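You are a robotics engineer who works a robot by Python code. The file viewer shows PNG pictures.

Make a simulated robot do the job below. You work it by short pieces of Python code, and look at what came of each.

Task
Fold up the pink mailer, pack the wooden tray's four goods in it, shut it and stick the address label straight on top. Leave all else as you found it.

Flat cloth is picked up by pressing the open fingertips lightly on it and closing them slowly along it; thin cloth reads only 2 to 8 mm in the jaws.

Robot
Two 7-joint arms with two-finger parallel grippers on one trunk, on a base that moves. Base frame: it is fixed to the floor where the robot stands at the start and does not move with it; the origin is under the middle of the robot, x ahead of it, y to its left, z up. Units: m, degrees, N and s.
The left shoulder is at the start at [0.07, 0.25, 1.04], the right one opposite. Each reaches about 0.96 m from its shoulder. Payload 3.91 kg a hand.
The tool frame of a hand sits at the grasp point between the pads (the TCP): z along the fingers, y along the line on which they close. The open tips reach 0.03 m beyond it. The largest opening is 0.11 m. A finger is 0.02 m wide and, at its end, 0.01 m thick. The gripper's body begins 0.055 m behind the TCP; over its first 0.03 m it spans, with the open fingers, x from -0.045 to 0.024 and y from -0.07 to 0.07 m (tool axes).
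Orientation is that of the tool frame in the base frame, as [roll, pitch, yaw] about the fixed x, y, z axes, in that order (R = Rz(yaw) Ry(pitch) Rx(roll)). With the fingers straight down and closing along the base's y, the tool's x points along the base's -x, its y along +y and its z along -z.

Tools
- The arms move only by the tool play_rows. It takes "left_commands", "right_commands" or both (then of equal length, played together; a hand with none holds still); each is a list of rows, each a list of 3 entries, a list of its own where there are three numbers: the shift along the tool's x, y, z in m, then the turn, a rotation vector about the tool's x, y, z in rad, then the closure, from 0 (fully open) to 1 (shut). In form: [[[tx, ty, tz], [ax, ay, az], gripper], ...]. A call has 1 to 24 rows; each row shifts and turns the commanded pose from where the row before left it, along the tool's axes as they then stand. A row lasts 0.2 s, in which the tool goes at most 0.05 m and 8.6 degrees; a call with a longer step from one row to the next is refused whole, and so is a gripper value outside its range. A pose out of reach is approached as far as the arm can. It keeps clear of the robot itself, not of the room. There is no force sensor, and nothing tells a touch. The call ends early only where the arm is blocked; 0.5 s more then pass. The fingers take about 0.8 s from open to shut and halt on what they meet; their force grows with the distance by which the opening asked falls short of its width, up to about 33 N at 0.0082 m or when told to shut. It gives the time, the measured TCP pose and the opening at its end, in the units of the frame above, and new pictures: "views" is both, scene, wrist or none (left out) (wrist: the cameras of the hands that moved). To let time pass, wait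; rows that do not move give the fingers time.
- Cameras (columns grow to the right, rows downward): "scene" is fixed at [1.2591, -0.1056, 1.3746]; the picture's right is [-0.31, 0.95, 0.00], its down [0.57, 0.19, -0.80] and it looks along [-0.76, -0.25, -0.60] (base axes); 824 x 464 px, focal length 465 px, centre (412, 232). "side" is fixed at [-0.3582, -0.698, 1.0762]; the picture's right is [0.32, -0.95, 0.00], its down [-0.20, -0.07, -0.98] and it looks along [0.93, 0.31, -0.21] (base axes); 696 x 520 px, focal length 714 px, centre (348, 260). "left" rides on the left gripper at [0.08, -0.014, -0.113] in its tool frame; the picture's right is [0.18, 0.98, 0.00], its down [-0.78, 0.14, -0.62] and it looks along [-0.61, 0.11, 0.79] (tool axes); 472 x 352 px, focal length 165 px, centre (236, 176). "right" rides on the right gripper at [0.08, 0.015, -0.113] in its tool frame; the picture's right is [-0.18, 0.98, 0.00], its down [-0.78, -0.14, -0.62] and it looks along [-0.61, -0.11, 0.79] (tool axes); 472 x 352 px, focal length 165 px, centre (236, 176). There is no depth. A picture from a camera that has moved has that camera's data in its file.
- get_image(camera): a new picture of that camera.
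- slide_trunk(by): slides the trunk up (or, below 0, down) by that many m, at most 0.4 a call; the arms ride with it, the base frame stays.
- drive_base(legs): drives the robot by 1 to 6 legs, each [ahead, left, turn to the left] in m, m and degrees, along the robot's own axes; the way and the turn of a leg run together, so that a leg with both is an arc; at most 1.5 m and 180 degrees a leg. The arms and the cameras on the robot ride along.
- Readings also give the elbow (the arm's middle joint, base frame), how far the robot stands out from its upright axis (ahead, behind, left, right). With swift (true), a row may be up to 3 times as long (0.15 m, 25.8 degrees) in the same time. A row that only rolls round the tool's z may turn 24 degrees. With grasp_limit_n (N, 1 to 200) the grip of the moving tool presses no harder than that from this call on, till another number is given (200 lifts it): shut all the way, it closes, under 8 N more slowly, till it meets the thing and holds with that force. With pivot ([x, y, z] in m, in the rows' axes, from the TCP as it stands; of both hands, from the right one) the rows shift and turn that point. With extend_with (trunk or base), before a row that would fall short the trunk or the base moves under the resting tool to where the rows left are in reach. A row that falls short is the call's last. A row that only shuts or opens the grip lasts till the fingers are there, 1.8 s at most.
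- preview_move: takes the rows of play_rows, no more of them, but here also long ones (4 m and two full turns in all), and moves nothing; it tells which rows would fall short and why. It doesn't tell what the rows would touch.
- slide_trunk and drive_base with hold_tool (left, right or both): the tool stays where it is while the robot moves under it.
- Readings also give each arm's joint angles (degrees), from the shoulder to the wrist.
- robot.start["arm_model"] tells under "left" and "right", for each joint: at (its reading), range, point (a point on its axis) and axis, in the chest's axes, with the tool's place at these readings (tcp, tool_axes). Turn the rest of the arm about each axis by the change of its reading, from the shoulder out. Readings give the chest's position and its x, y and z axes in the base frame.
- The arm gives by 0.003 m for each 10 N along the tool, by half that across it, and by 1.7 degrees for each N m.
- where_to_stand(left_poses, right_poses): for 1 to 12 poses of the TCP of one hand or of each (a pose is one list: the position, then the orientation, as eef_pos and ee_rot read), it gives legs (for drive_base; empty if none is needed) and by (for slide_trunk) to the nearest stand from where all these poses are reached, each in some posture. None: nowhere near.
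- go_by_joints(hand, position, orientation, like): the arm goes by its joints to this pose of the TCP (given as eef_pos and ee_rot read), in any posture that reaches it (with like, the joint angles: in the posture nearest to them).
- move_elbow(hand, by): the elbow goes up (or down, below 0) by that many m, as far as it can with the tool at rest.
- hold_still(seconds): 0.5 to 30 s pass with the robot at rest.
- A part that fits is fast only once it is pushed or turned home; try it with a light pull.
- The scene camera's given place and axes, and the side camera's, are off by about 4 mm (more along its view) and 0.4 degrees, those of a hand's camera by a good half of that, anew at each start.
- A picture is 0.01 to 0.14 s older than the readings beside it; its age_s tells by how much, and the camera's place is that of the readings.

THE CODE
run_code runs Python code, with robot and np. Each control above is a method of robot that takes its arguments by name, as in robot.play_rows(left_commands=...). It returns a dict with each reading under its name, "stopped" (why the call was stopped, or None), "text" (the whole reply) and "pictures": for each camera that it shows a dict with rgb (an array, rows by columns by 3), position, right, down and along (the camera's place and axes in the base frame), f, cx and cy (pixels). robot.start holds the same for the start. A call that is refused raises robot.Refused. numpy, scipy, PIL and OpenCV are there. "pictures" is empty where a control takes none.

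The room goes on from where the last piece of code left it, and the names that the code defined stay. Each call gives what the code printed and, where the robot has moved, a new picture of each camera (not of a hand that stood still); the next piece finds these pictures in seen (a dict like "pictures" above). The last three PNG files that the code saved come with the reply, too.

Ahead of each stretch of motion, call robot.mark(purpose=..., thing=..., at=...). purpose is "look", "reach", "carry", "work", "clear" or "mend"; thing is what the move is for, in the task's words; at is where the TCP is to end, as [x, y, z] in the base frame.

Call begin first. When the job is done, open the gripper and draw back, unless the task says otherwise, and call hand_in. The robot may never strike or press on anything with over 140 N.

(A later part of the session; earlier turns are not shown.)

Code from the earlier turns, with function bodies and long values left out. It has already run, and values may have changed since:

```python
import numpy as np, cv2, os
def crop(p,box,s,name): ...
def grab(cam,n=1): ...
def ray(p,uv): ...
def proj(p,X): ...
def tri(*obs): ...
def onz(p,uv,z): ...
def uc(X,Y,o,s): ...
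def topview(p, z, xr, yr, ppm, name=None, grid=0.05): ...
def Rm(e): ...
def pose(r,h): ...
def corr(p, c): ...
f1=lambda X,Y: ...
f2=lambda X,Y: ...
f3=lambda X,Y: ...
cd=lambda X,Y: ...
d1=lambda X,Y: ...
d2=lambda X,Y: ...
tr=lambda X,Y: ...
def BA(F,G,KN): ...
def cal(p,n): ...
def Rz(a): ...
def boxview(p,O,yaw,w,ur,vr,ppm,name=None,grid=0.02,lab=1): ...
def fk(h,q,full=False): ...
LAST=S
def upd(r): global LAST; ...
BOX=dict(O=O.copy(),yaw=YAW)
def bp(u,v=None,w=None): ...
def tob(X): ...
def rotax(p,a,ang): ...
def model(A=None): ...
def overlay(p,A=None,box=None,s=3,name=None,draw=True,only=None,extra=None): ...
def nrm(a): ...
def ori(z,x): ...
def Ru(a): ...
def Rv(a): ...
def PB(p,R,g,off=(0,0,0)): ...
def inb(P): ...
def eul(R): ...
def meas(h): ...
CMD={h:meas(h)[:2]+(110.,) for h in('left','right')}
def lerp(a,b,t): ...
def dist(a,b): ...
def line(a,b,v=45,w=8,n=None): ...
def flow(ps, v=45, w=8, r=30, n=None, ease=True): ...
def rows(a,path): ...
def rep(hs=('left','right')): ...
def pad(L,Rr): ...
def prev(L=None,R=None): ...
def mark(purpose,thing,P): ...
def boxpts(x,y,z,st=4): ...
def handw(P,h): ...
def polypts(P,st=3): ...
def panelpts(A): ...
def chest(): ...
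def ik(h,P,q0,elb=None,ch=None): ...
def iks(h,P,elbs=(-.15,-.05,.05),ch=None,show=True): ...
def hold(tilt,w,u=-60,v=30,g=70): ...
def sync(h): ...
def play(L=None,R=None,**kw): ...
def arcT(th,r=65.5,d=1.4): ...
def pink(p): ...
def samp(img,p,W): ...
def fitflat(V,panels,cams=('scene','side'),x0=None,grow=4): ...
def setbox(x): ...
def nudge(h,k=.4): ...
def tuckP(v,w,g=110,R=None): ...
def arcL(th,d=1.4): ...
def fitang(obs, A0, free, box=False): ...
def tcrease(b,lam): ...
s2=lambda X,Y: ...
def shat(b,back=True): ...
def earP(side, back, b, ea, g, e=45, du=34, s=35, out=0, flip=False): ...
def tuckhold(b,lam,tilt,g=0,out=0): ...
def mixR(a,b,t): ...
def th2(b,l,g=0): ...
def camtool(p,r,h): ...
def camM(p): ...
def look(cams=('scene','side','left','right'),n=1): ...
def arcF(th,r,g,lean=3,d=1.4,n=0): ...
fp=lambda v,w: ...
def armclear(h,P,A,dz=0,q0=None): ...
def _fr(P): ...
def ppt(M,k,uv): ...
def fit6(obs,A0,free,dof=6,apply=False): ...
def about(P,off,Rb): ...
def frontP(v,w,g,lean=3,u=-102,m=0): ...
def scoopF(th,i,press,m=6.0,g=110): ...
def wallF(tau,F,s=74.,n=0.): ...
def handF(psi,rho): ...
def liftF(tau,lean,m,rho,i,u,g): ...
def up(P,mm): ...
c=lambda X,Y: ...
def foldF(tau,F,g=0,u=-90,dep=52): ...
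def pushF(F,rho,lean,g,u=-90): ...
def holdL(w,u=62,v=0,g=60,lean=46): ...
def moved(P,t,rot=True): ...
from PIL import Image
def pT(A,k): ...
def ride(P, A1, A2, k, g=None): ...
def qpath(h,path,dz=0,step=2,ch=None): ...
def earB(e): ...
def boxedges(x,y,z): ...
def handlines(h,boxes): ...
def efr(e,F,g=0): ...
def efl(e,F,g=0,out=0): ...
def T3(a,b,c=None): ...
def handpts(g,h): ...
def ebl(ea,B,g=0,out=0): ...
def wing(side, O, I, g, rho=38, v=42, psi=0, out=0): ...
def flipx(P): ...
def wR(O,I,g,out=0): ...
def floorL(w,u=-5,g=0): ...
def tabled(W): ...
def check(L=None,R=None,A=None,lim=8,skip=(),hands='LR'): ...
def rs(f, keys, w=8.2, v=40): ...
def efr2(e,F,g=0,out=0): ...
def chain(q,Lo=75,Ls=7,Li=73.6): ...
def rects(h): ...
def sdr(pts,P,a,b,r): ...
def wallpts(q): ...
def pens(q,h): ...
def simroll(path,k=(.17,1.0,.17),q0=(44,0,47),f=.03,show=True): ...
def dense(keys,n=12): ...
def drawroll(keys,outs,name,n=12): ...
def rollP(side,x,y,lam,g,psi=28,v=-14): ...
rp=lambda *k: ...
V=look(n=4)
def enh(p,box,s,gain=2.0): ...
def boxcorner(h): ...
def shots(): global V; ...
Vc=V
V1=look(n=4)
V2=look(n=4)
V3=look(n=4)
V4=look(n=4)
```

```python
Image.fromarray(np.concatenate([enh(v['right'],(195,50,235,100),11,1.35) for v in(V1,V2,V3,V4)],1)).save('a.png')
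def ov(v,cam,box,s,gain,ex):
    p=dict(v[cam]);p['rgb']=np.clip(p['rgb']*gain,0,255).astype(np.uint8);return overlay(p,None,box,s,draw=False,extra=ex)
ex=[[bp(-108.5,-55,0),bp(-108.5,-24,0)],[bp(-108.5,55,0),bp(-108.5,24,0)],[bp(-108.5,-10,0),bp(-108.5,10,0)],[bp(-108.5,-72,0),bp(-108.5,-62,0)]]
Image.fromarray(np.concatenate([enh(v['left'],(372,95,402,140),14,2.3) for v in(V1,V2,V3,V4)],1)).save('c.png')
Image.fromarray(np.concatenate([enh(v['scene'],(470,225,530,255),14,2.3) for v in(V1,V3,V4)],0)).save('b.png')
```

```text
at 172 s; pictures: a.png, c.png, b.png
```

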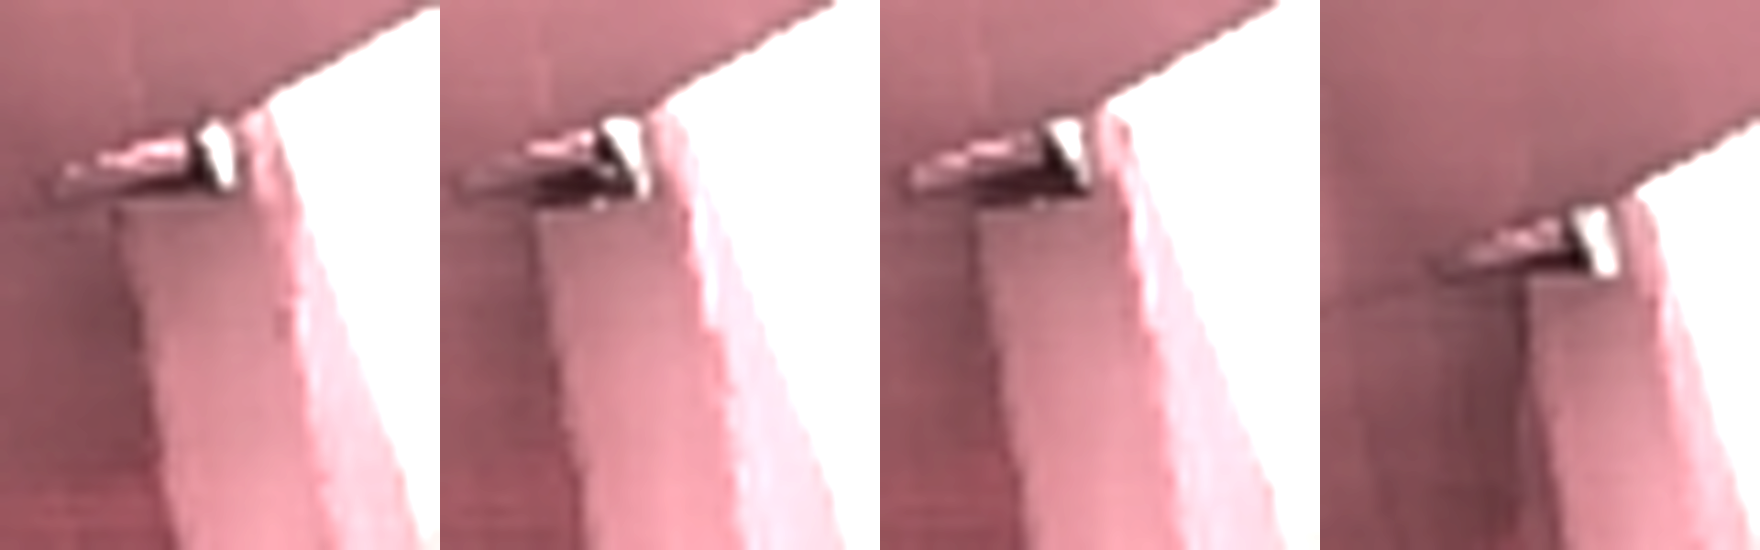

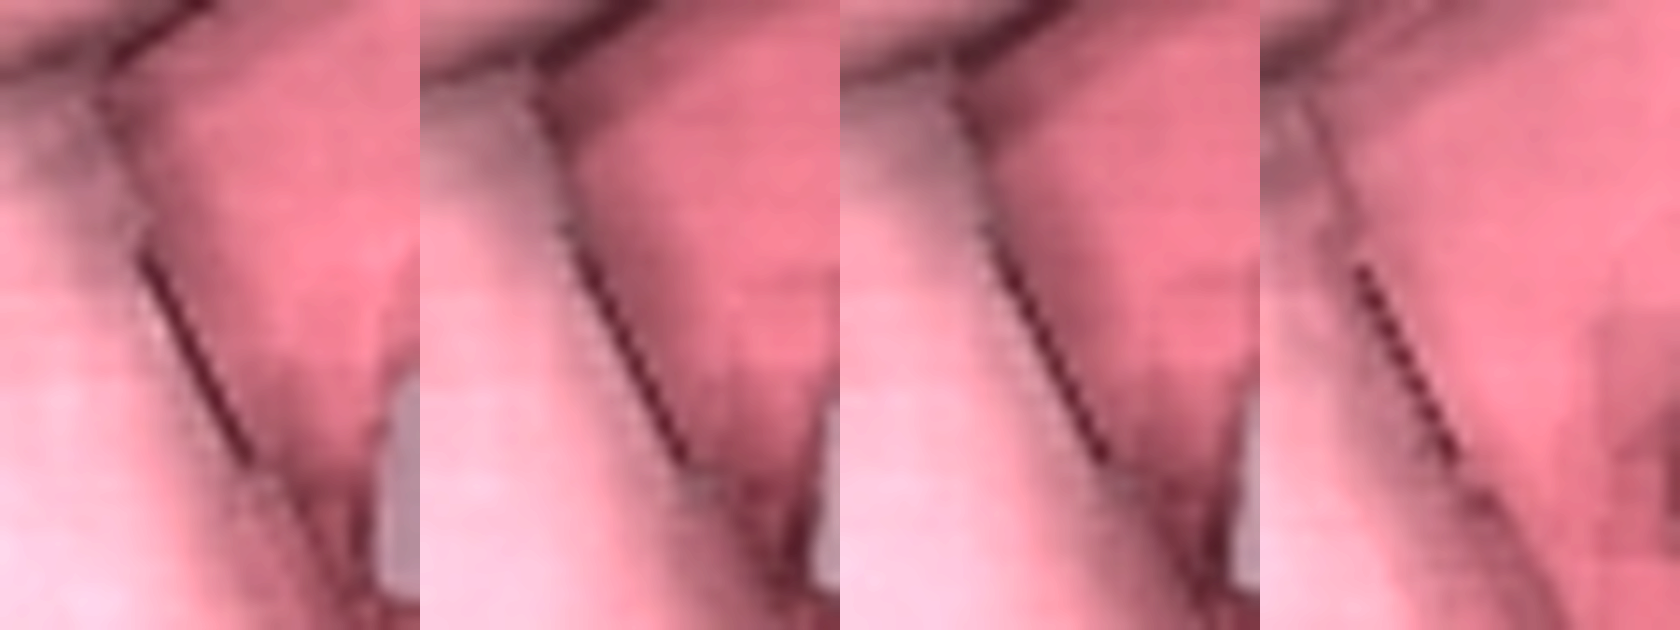

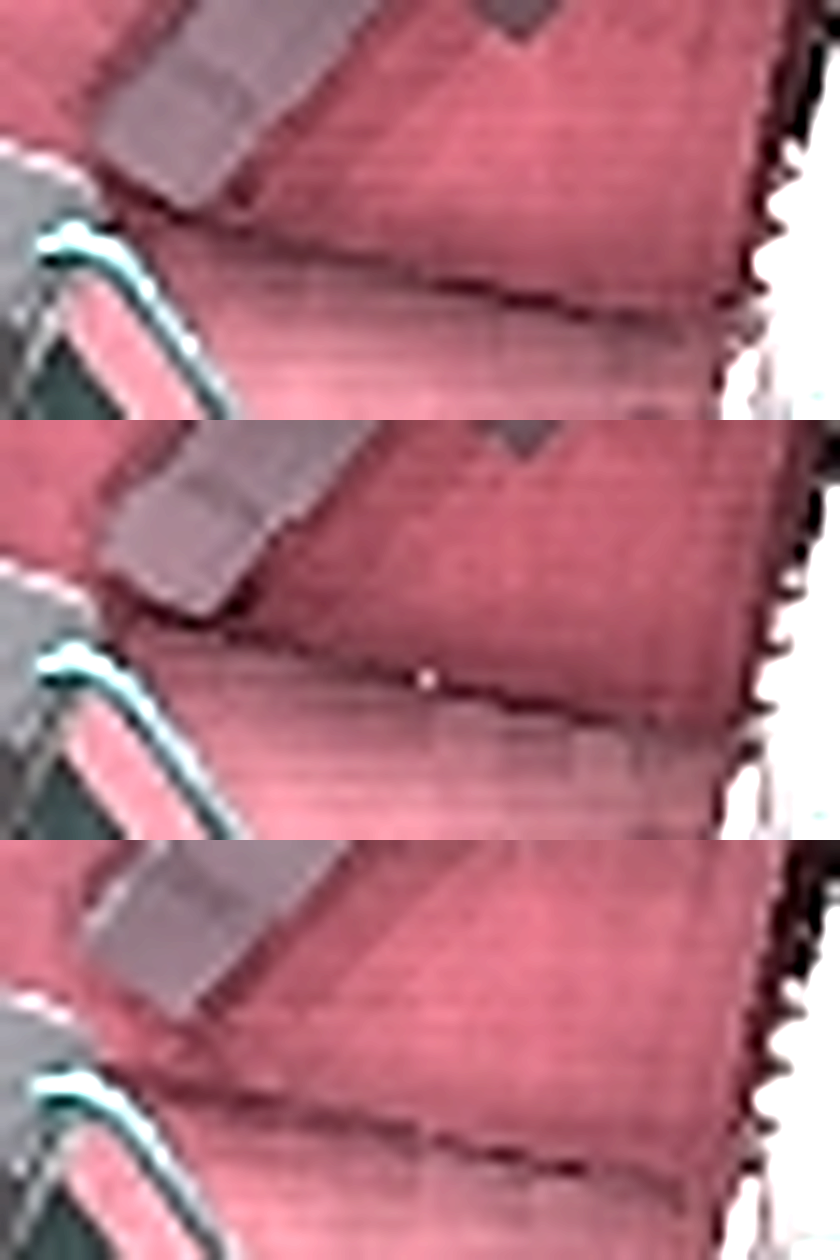

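```python
def seatP(side,xc,y,lam,g,**k):
    # xc: middle of the jaws at the finger tips
    P=rollP(side,xc-9.7/2*np.cos(np.radians(lam)),y-9.7/2*np.sin(np.radians(lam)),lam,9.7,**k);return (P[0],P[1],g)
sp=lambda *k: seatP(-1,*k)
mark('work','pink mailer: right inner wall tabs',sp(2.9,0,-5,0))
play(None,[sp(5.5,15,-3,24),sp(4.5,10,-5,24),sp(4.5,7,-5,24)]);print(boxcorner('right'))
V1=look(n=4)
play(None,[sp(3.7,7,-5,18),sp(3,7,-5,12),sp(2.9,7,-5,0),sp(2.9,7,-5,0)]);print(boxcorner('right'))
V2=look(n=4)
play(None,[sp(2.9,2,-5,0),sp(2.9,-2,-5,0)]);print(boxcorner('right'))
V3b=look(n=4)
Image.fromarray(np.concatenate([enh(v['left'],(368,90,440,205),6,2.2) for v in(V1,V2,V3b,V3)],1)).save('c.png')
Image.fromarray(np.concatenate([enh(v['side'],(185,280,245,365),7,1) for v in(V1,V2,V3b,V3)],1)).save('b.png')
Image.fromarray(np.concatenate([enh(v['right'],(195,45,245,105),9,1.35) for v in(V1,V2,V3b,V3)],1)).save('a.png')
```

```text
right tcp [-110.1   -6.8   43.6] err [-0.8  1.9  6.7] ang 1.2 open 24.2 q [  81   30 -108  114 -135   80   97] elb [-450   91  327]
[-108.    60.    75.7]
right tcp [-113.5   -7.9   43.1] err [-2.6  0.8  6.2] ang 2.9 open 10.5 q [  80   31 -107  115 -135   78   97] elb [-459   91  324]
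[-112.7   58.8   75.5]
right tcp [-113.5   -7.9   43.1] err [-2.6  0.8 15.2] ang 3.0 open 10.0 q [  80   31 -107  115 -135   78   97] elb [-458   94  320]
[-112.8   58.8   75.4]
at 174 s; pictures: scene, right, side, c.png, b.png, a.png
```

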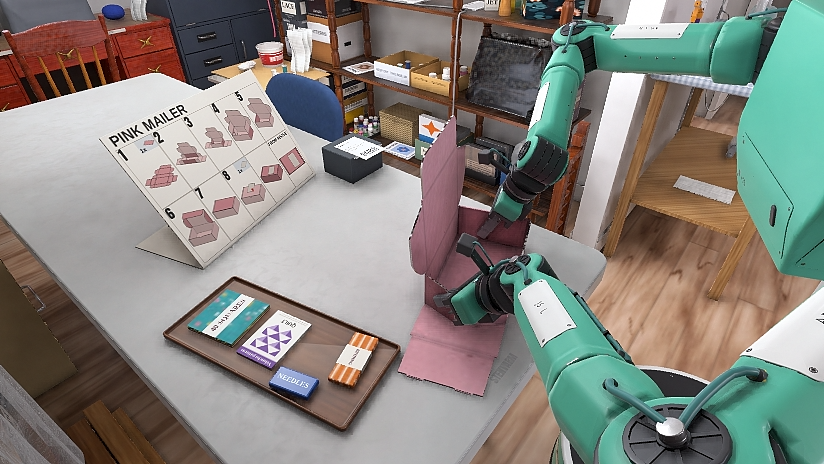

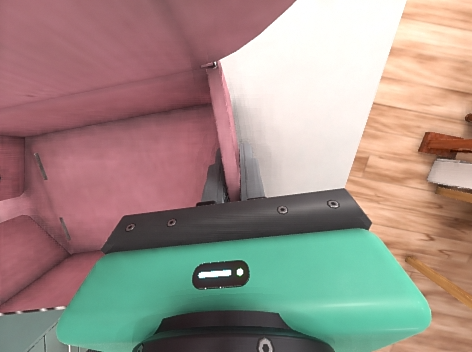

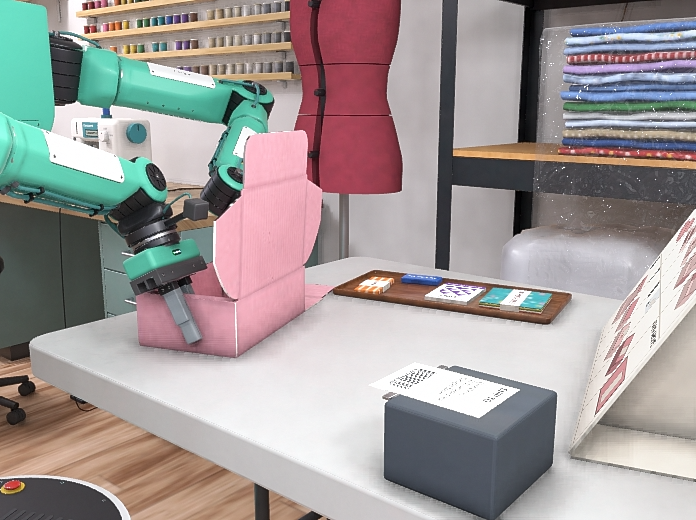

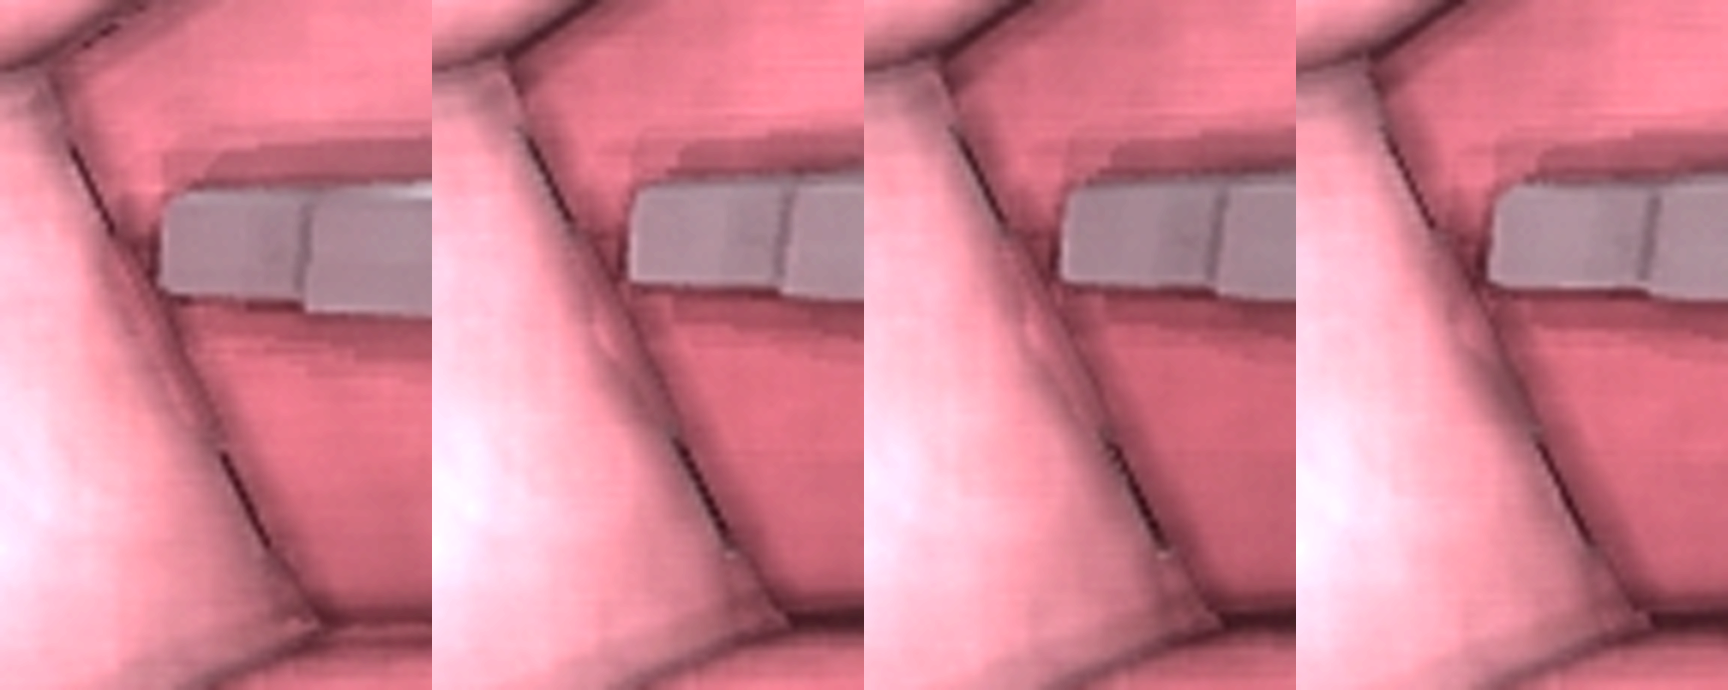

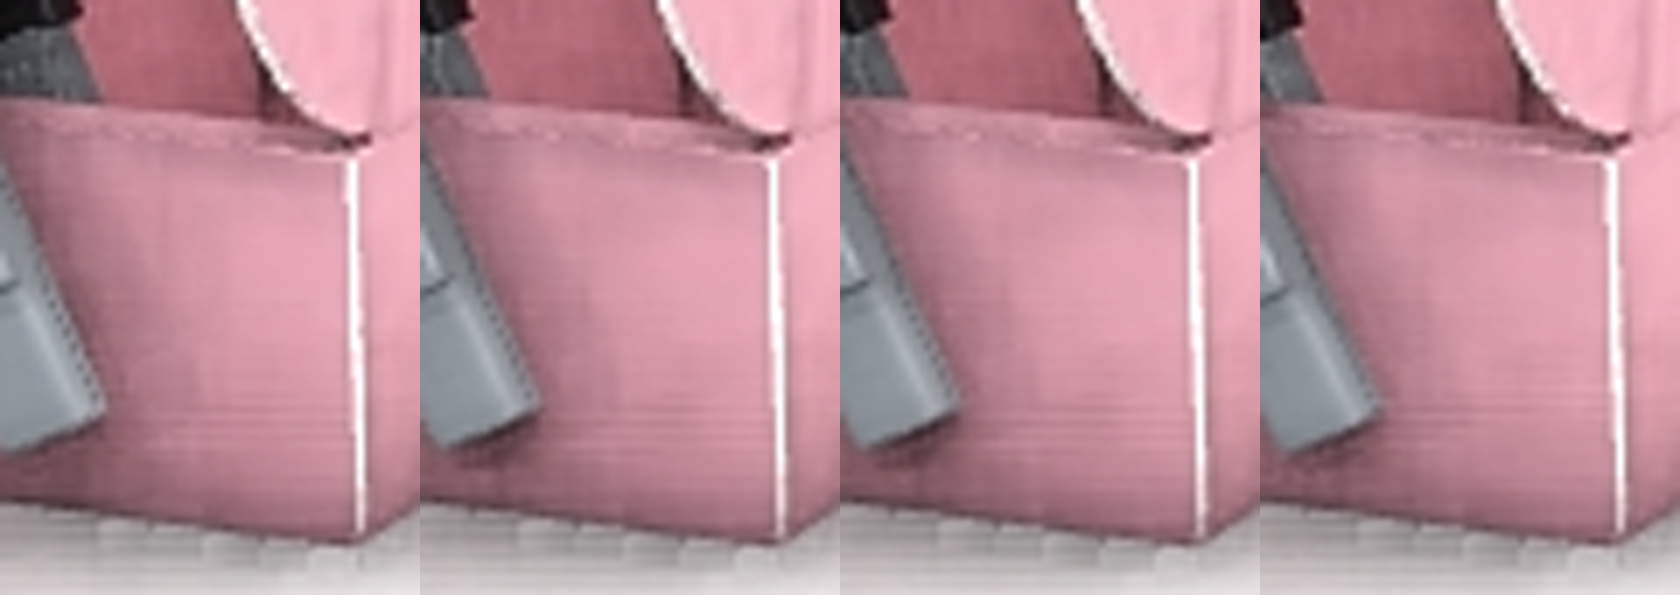

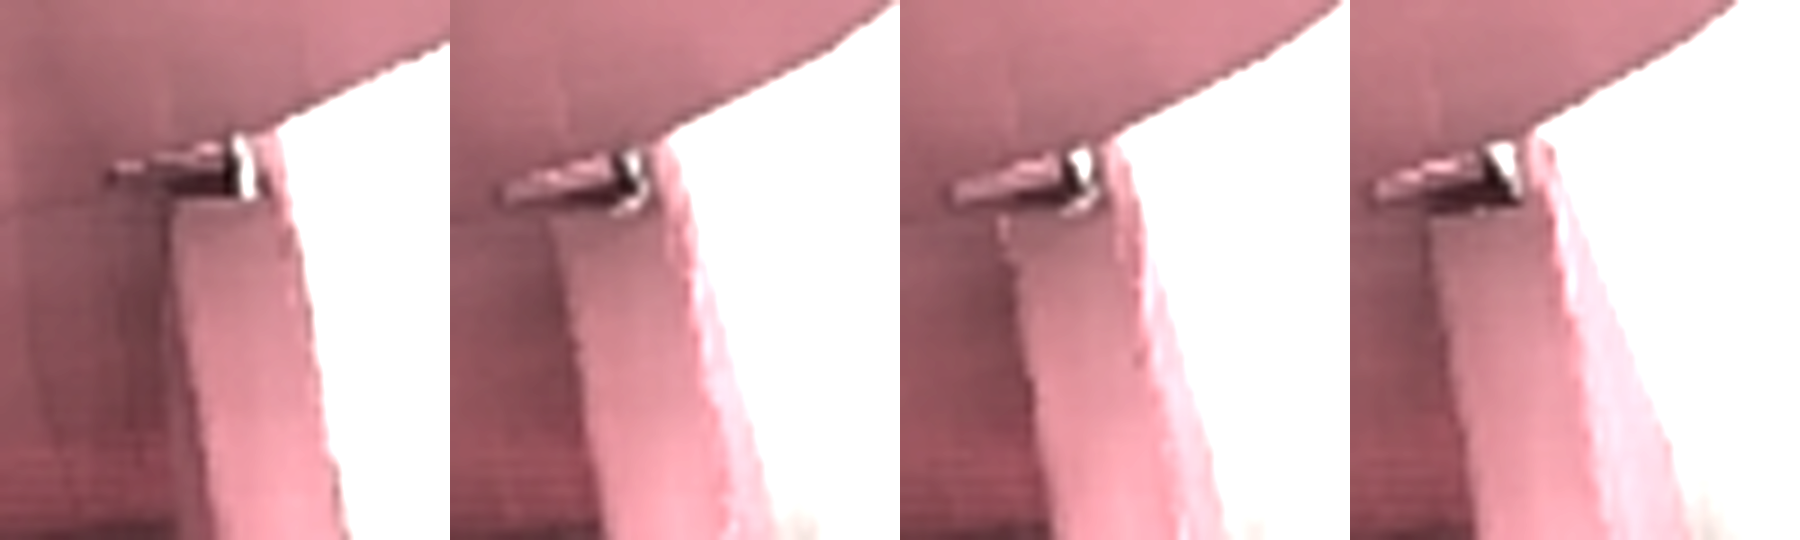

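```python
mark('clear','pink mailer: right inner wall',sp(3,20,-2,22))
play(None,[sp(1.5,2,-4,14),sp(1.5,5,-3,22)]);print(boxcorner('right'))
V5=look(n=4)
play(None,[sp(2,12,-2,22),sp(3,20,-2,22)]);rep()
V6=look(n=4)
Image.fromarray(np.concatenate([enh(v['left'],(368,90,440,205),6,2.2) for v in(V3b,V5,V6)],1)).save('c.png')
Image.fromarray(np.concatenate([enh(v['side'],(185,280,245,365),7,1) for v in(V3b,V5,V6)],1)).save('b.png')
Image.fromarray(np.concatenate([enh(v['right'],(160,40,280,230),5,1.6) for v in(V5,V6)],1)).save('a.png')
```

```text
right tcp [-113.2   -6.9   40.6] err [0.2 1.8 5.7] ang 1.3 open 21.9 q [  81   31 -108  115 -135   78   98] elb [-458   93  327]
[-112.1   59.9   72.9]
right tcp [-114.5   -8.1   51.4] err [-2.1  0.7  1.4] ang 0.3 open 21.9 q [  81   32 -108  116 -136   78   98] elb [-464   90  330]
left tcp [137.8 -21.5  53.8] err [ 0.7 -0.1  3.3] ang 0.8 open 2.4 q [  76   50 -110  119   12  -44 -100] elb [517 238 320]
right tcp [-114.5   -8.1   51.4] err [-2.1  0.7  1.4] ang 0.3 open 21.9 q [  81   32 -108  116 -136   78   98] elb [-464   90  330]
at 176 s; pictures: scene, right, side, c.png, b.png, a.png
```

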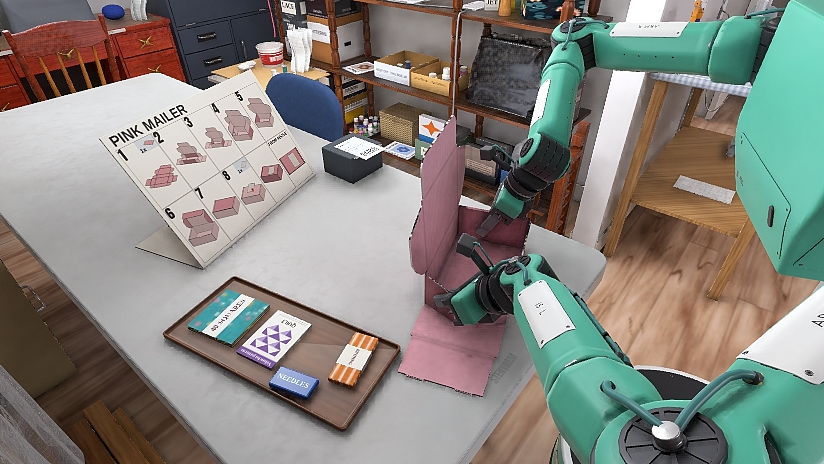

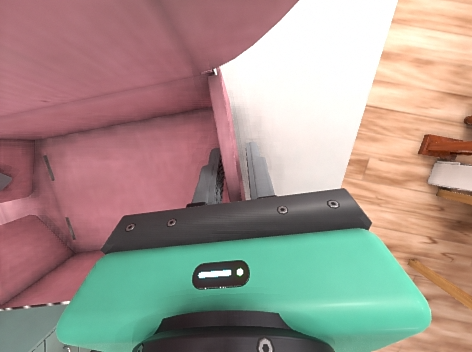

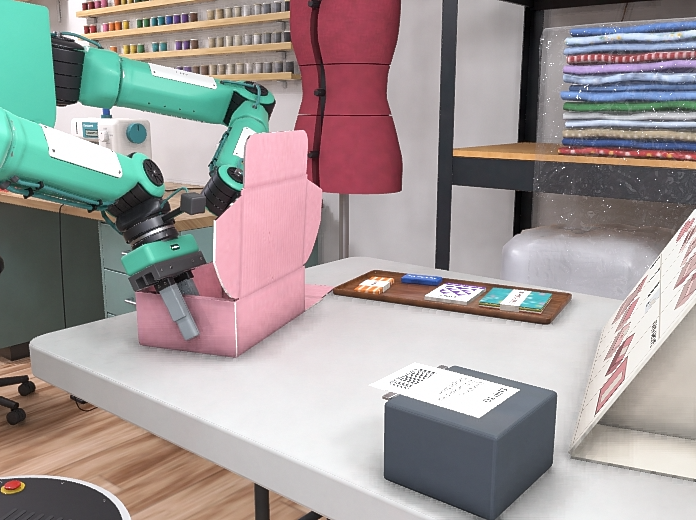

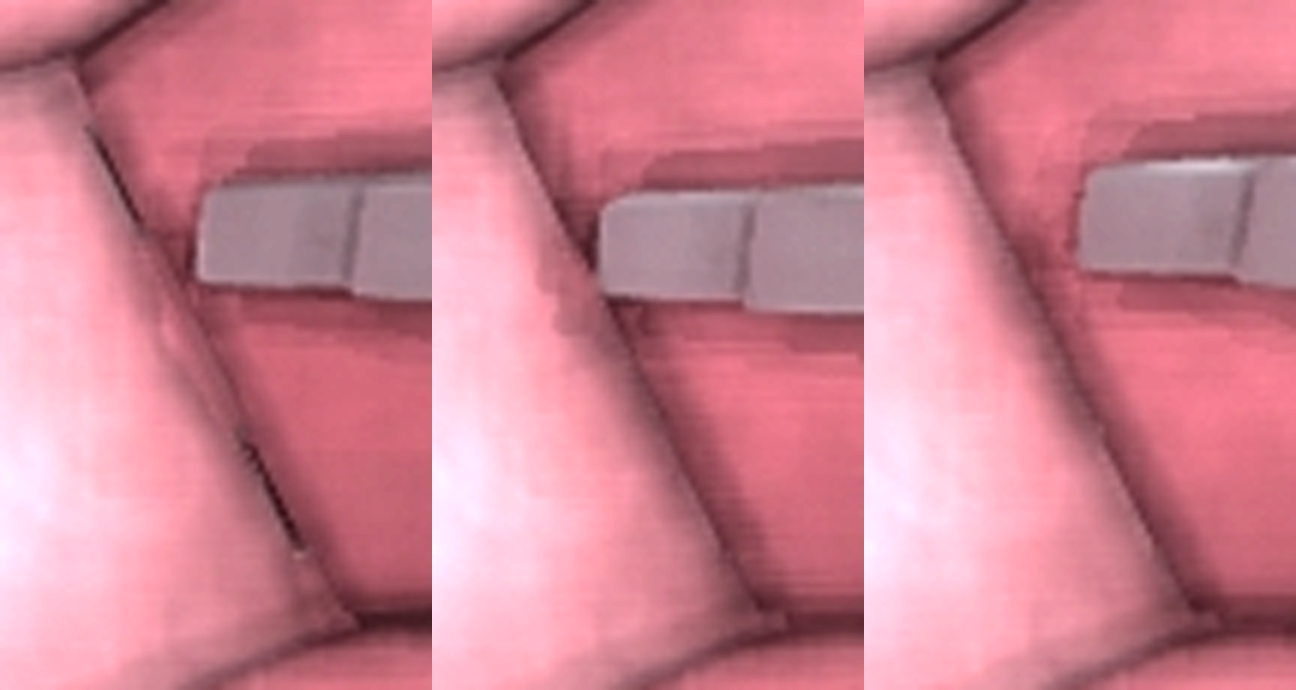

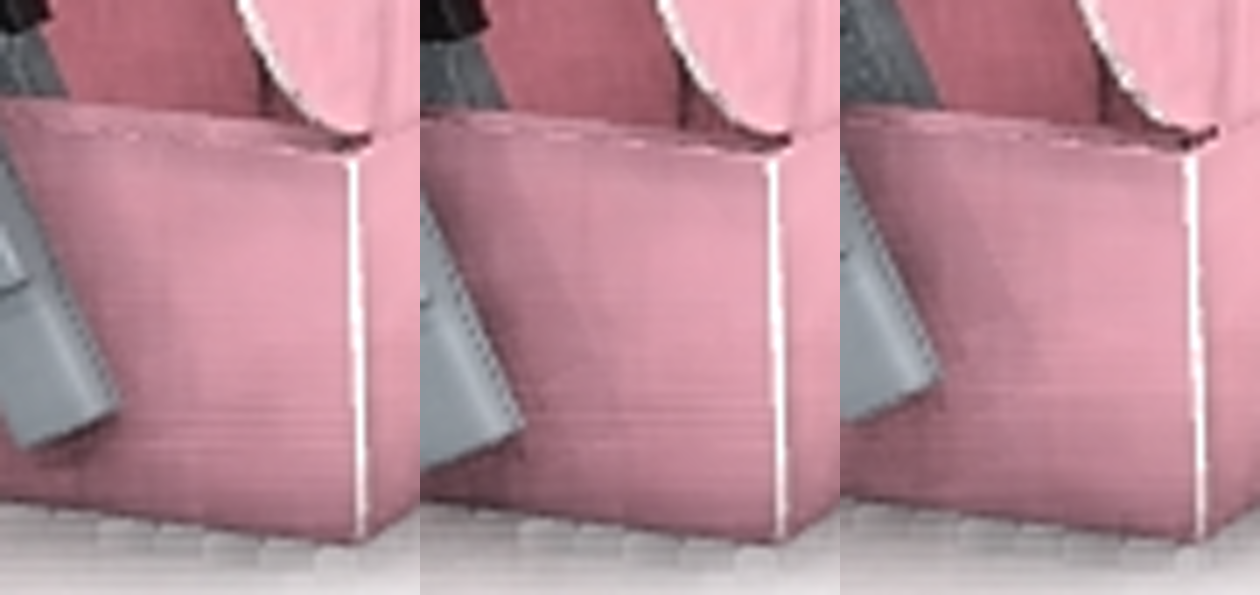

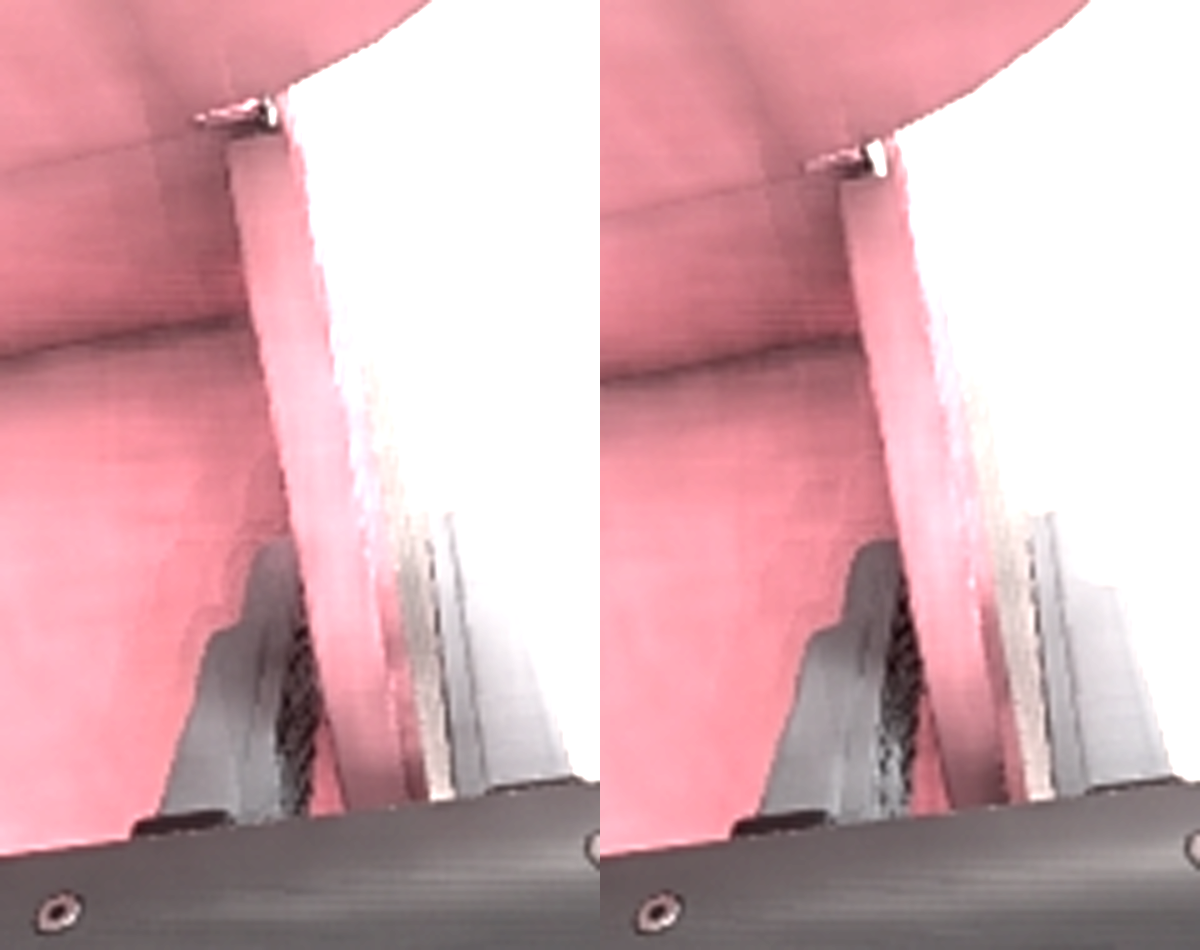

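```python
V=look(n=3)
x=fitflat(V,['IL','OL'],cams=('scene',));print(x,BOX)
A=dict(F=88,B=89,L=-4,EBR=90,EFR=90,OR=90,IR=180,EFL=66,EBL=66)
overlay(V['side'],A,(120,240,340,370),5,'b.png');overlay(V['scene'],A,(390,180,550,400),5,'a.png')
im=np.concatenate([overlay(V['left'],A,s=2),overlay(V['right'],A,s=2)],1);Image.fromarray(im).save('c.png')
```

```text
fit ('scene',) [ 7.67  9.86 -3.93] med 0.0167
[ 7.6672  9.8572 -3.928 ] {'O': array([ 0.5583, -0.2024,  0.7525]), 'yaw': -1.9499999999999997}
at 176 s; pictures: b.png, a.png, c.png
```

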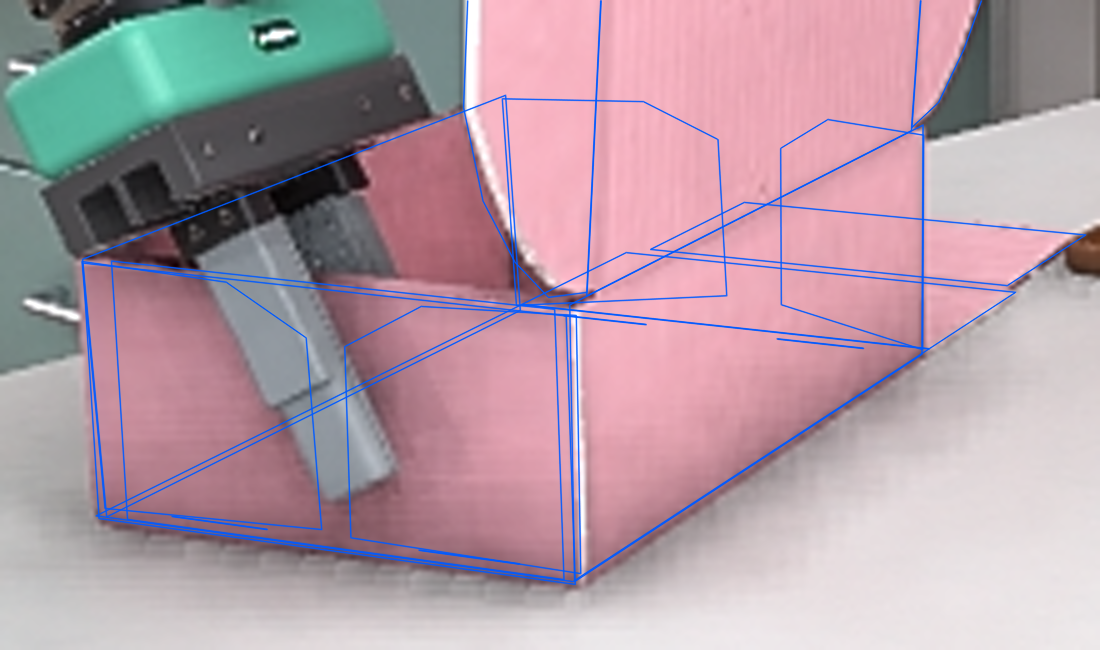

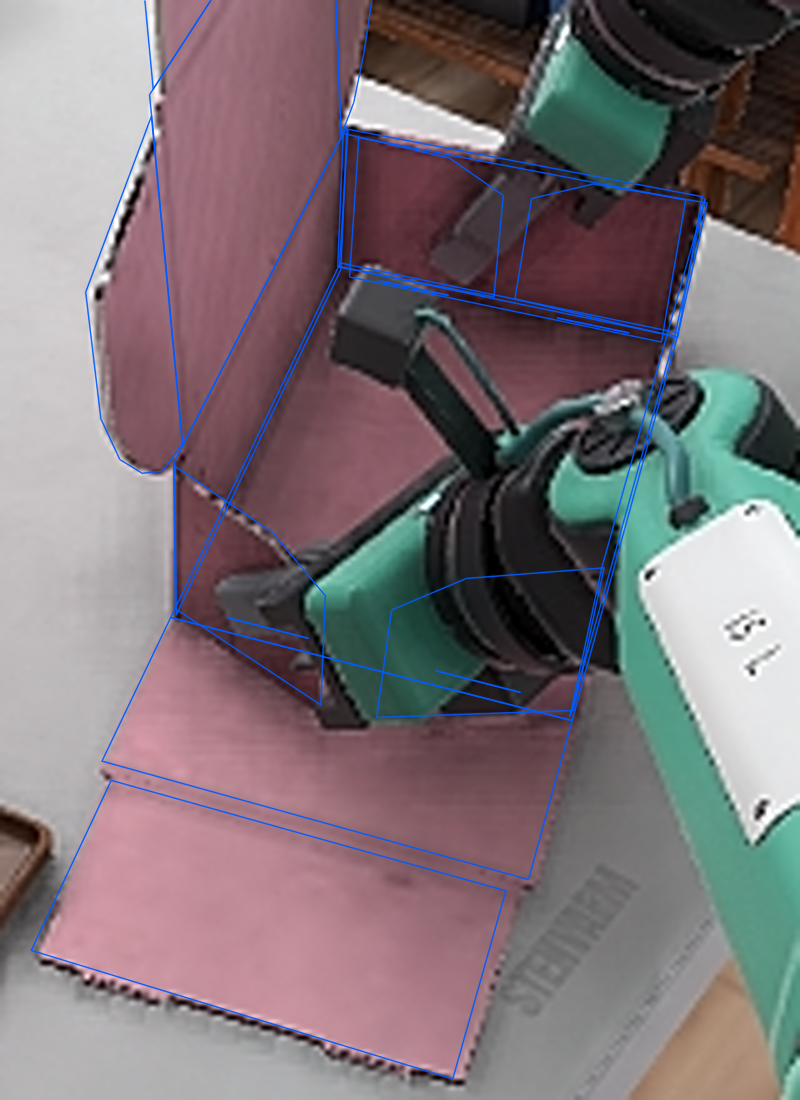

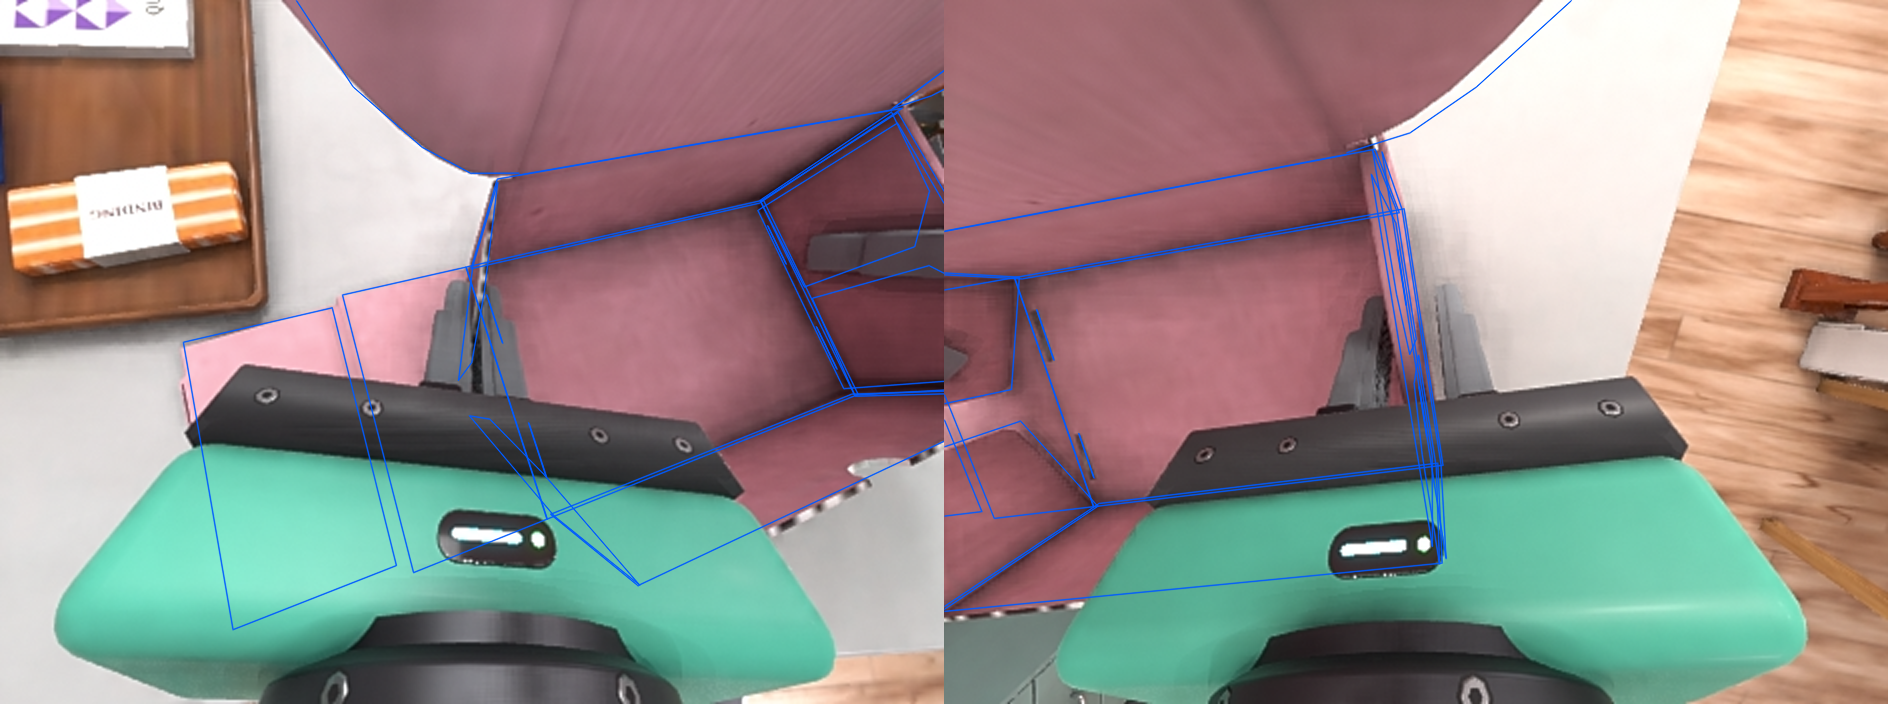

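```python
setbox([8.6,9.8,-4.3])
def tiltP(P,t):
    p,R,g=inb(P);c=np.array([-117.8,0,-2.7]);Q=Rv(-t);return PB(Q@(p-c)+c,Q@R,g)
def wL(O,I,g,out=0): return flipx(wing(1,O,I,g,rho=30,v=25,psi=15,out=out))
GR=sp(3.2,24,0,5.5)
L0=CMD['left'];p,R,g=inb(L0)
La=PB(p+[3,-2,2],R,22);L1=PB(p-R[:,2]*52+[14,-6,14],R,30)
Pre=tiltP(wL(0,0,40,62),9.5)
Lp=[La]+flow([La,L1,up(lerp(L1,Pre,.6),30),Pre],w=8.4);print(len(Lp),dist(L1,Pre))
check(Lp[1:],[GR],{**A,'EBL':54},lim=12,skip=('EBL',),hands='L')
Rp=[sp(3.2,22,-1,14),GR,GR,GR,GR]+[tiltP(GR,t) for t in(1.5,4,7,9.3,10.5)]
prev(Lp,Rp);qpath('left',Lp,step=3)
def earsP(uc_,g,out=0,psi=35,v0=-13,w0=32):
    ps=np.radians(psi);z=np.array([0,-np.sin(ps),-np.cos(ps)]);xx=np.array([0,-np.cos(ps),np.sin(ps)])
    return PB(np.array([uc_,v0,w0])-z*out,ori(z,xx),g,off=(0,0,30))
for O in(0,30,55,62):
    check([wL(O,0,0)],[earsP(113.5,2.5)],{**A,'EBL':90,'EFL':90,'OL':O},lim=12,skip=('IL','EBL','EFL'),hands='R')
iks('right',earsP(113.5,2.5));iks('right',tiltP(earsP(140,64,60),9.5))
```

```text
13 (np.float64(151.12423404803923), np.float64(82.76089996287496))
clear: {'L-R': (168.6, 0), 'L.f+/EFL': (11.6, 0)}
preview: every row is in reach
0 [  77   49 -111  118   11  -44  -99] err 0.0 [516 233 320]
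3 [  70   65  -96  125   34  -34 -117] err 0.0 [574 327 320]
6 [  60   72  -84  118   98  -22 -166] err 0.0 [593 384 320]
9 [   3   38    2  106   99  -74 -172] err 1.0 [458 460  74]
12 [   2   34    6   94  113  -83 -172] err 0.4 [438 462  59]
clear: {'L-R': (99.7, 0), 'R.box/F': (6.9, 0)}
clear: {'L-R': (49.6, 0), 'R.box/F': (6.9, 0)}
clear: {'L-R': (5.9, 0), 'R.f-/OL': (9.1, 0), 'R.box/F': (6.9, 0)}
clear: {'L-R': (0.6, 0), 'R.f-/OL': (5.8, 0), 'R.box/F': (6.9, 0)}
right [  68    1  -94   94 -147   92   98] err 0.0 [-255   82  237]
right [  83   -2 -110   94 -133   81  111] err 0.0 [-231   58  337]
right [  99  -10 -126   94 -120   66  123] err 0.0 [-178   69  437]
right [  67    3  -83  106 -147   99  100] err 0.0 [-266   81  237]
right [  83    3  -97  106 -135   88  113] err 0.0 [-264   54  337]
right [  98   -1 -110  106 -125   76  124] err 0.0 [-239   56  437]
at 176 s; pictures: scene, side
```

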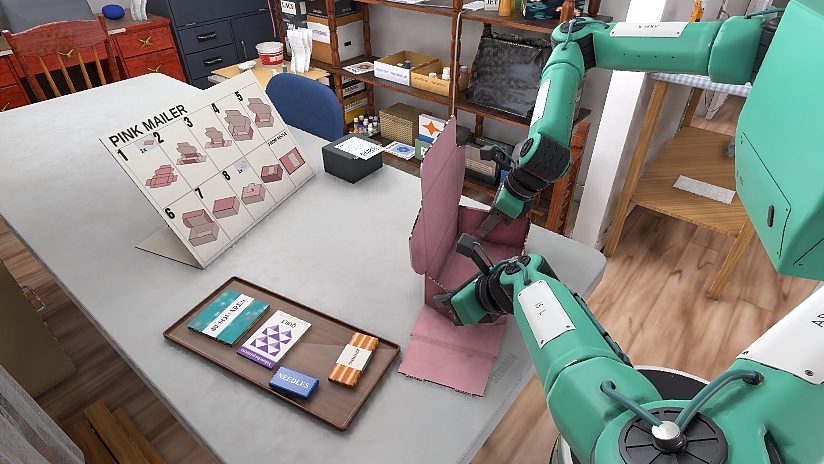

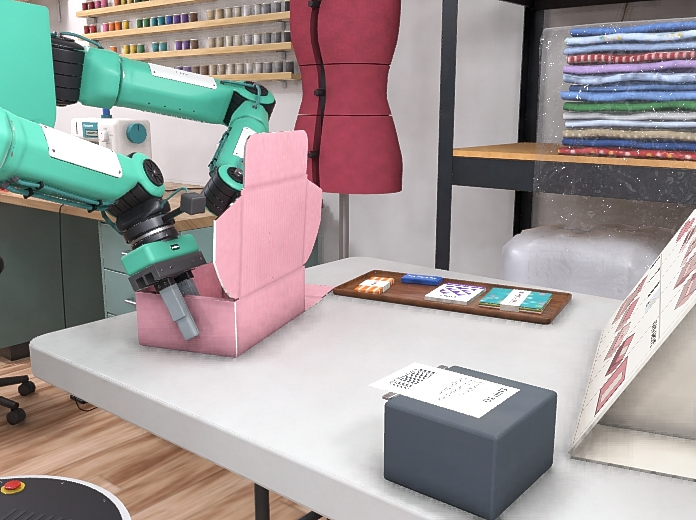

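```python
def qpose(h,q,g):
    c,Rc=chest();t,a=fk(h,q)[:2];return (c+Rc@t,Rc@a,g)
L1=PB(p-R[:,2]*50+[22,-4,18],R,40)
q0=np.array(LAST['left_joint angles']);qa,er,el=ik('left',L1,q0,-.06);print(np.round(qa),er,el)
qb,er,el=ik('left',Pre,np.array([60,68,-105,95,20,55,-66.]),-.07);print(np.round(qb),er,el)
JP=[qpose('left',qa+(qb-qa)*t,40) for t in np.linspace(0,1,11)]
print([np.round(inb(P)[0]).astype(int).tolist() for P in JP])
check(JP,[GR],{**A,'EBL':54},lim=40,hands='L')
path=line(Pre,tiltP(wL(0,0,0),9.5))+[wL(O,0,0) for O in range(15,91,8)]+[wL(90,I,0) for I in(8,16,24,32)]
q=qb
for P in path: q,er,el=ik('left',P,q,-.05);print(np.round(q).astype(int),round(er,1))
for O in(40,44,48): check([wL(O,0,0)],[earsP(113.5,2.5)],{**A,'EBL':90,'EFL':90,'OL':O},lim=12,skip=('IL','EBL','EFL'),hands='R')
```

```text
[  75.   59. -104.  127.   18.  -45. -109.] 2.987994085937469e-13 [556.806  290.2082 327.4977]
[  62.   72. -100.   94.    3.   54.  -40.] 1.8683623056569836e-13 [591.6023 380.7221 317.7547]
[[174, 9, 100], [176, -2, 95], [180, -10, 90], [188, -15, 86], [198, -17, 82], [211, -15, 79], [226, -9, 77], [243, 0, 74], [263, 13, 72], [285, 29, 71], [310, 49, 70]]
clear: {'L-R': (194.0, 0), 'L.f+/EFL': (17.3, 0), 'L.f+/EBL': (13.3, 3), 'L.f-/table': (36.5, 9), 'L.f-/EBL': (30.4, 1), 'L.body/table': (26.5, 10), 'L.f-/IL': (35.3, 9)}
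[  76   67 -118   95   14   51  -48] 0.0
[  78   64 -122   96   18   48  -52] 0.0
[  79   62 -124   95   16   44  -52] 0.0
[  76   66 -114  101   -4   34  -35] 0.0
[  74   68 -106  106  -29   30  -12] 0.0
[ 73  69 -99 111 -56  30  14] 0.0
[ 74  67 -95 115 -77  35  35] 0.0
[ 75  65 -92 118 -92  43  50] 0.0
[  76   61  -91  121 -101   52   60] 0.0
[  78   55  -90  122 -107   62   68] 0.0
[  79   49  -90  122 -111   72   73] 0.0
[  80   43  -90  121 -113   81   77] 0.0
[  81   35  -92  119 -115   93   80] 0.0
[  82   30  -93  117 -116  101   81] 0.0
[  82   25  -96  114 -117  107   81] 0.0
[  83   20  -98  111 -118  113   82] 0.0
clear: {'L-R': (32.7, 0), 'R.box/F': (6.9, 0)}
clear: {'L-R': (25.8, 0), 'R.box/F': (6.9, 0)}
clear: {'L-R': (18.8, 0), 'R.box/F': (6.9, 0)}
at 176 s; pictures: none, as the robot has not moved
```

```python
def gbj(h,P,like):
    r=upd(robot.go_by_joints(hand=h,position=[float(x) for x in P[0]],orientation=[float(x) for x in eul(P[1])],like=[float(x) for x in like]))
    extra=[l for l in r['text'].split('\n') if not l.startswith(('time','left_','right_','trunk travel','robot x','stands','chest')) and 'joints allow' not in l]
    if extra: print('NOTE',extra)
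    CMD[h]=(P[0],P[1],CMD[h][2]);rep([h]);return not r.get('stopped')
Pre=tiltP(wL(0,0,40,68),9.5);print(eul(Pre[1]))
qb,er,el=ik('left',Pre,qb,-.07)
mark('reach','pink mailer: left side wall',Pre)
ok=play([La]+line(La,L1,v=30),[sp(3.2,22,-1,14),GR,GR])
if ok: ok=gbj('left',Pre,qb)
if ok:
    mark('work','pink mailer: tilt it to lift the left side wall',tiltP(GR,10.5))
    play(None,[tiltP(GR,t) for t in(1.5,4,7,9.3,10.5)])
V=look(n=2);rep()
def tl(A,t,only=None):
    c=np.array([-117.8,0,-2.7]);return [[bp(Rv(-t)@(x-c)+c) for x in P] for k,P in model(A).items() if not only or k in only]
A.update(EBL=56)
overlay(V['side'],A,(120,110,360,370),4,'b.png',draw=False,extra=tl(A,9.5));overlay(V['scene'],A,(390,110,580,400),3.6,'a.png',draw=False,extra=tl(A,9.5))
im=np.concatenate([overlay(V[c],A,s=2,draw=False,extra=tl(A,9.5)) for c in('left','right')],1);Image.fromarray(im).save('c.png')
```

```text
[ 99.1819  -2.4483 -76.8466]
left tcp [173.    9.5 100.9] err [-0.9  0.2  0.7] ang 0.3 open 40.1 q [  82   58 -111  128   16  -45 -104] elb [552 280 349]
right tcp [-114.4   -8.4   54.3] err [-1.1  0.4  0.3] ang 0.4 open 9.0 q [  81   33 -107  117 -136   77   98] elb [-469   99  329]
left tcp [316.9  50.4  71.9] err [1.5 0.  0.7] ang 0.2 open 40.1 q [ 60  73 -97  94   2  54 -39] elb [592 389 318]
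right tcp [-123.4   -7.7   55.7] err [0.3 1.  1.8] ang 0.0 open 9.0 q [  79   40 -105  120 -139   66  100] elb [-507  124  324]
left tcp [315.6  50.   72. ] err [ 0.2 -0.3  0.8] ang 0.2 open 40.1 q [ 60  73 -97  94   1  54 -39] elb [593 389 319]
right tcp [-123.4   -7.7   55.7] err [0.3 1.  1.8] ang 0.0 open 9.0 q [  79   40 -105  120 -139   66  100] elb [-507  124  324]
at 182 s; pictures: scene, right, left, side, b.png, a.png, c.png
```

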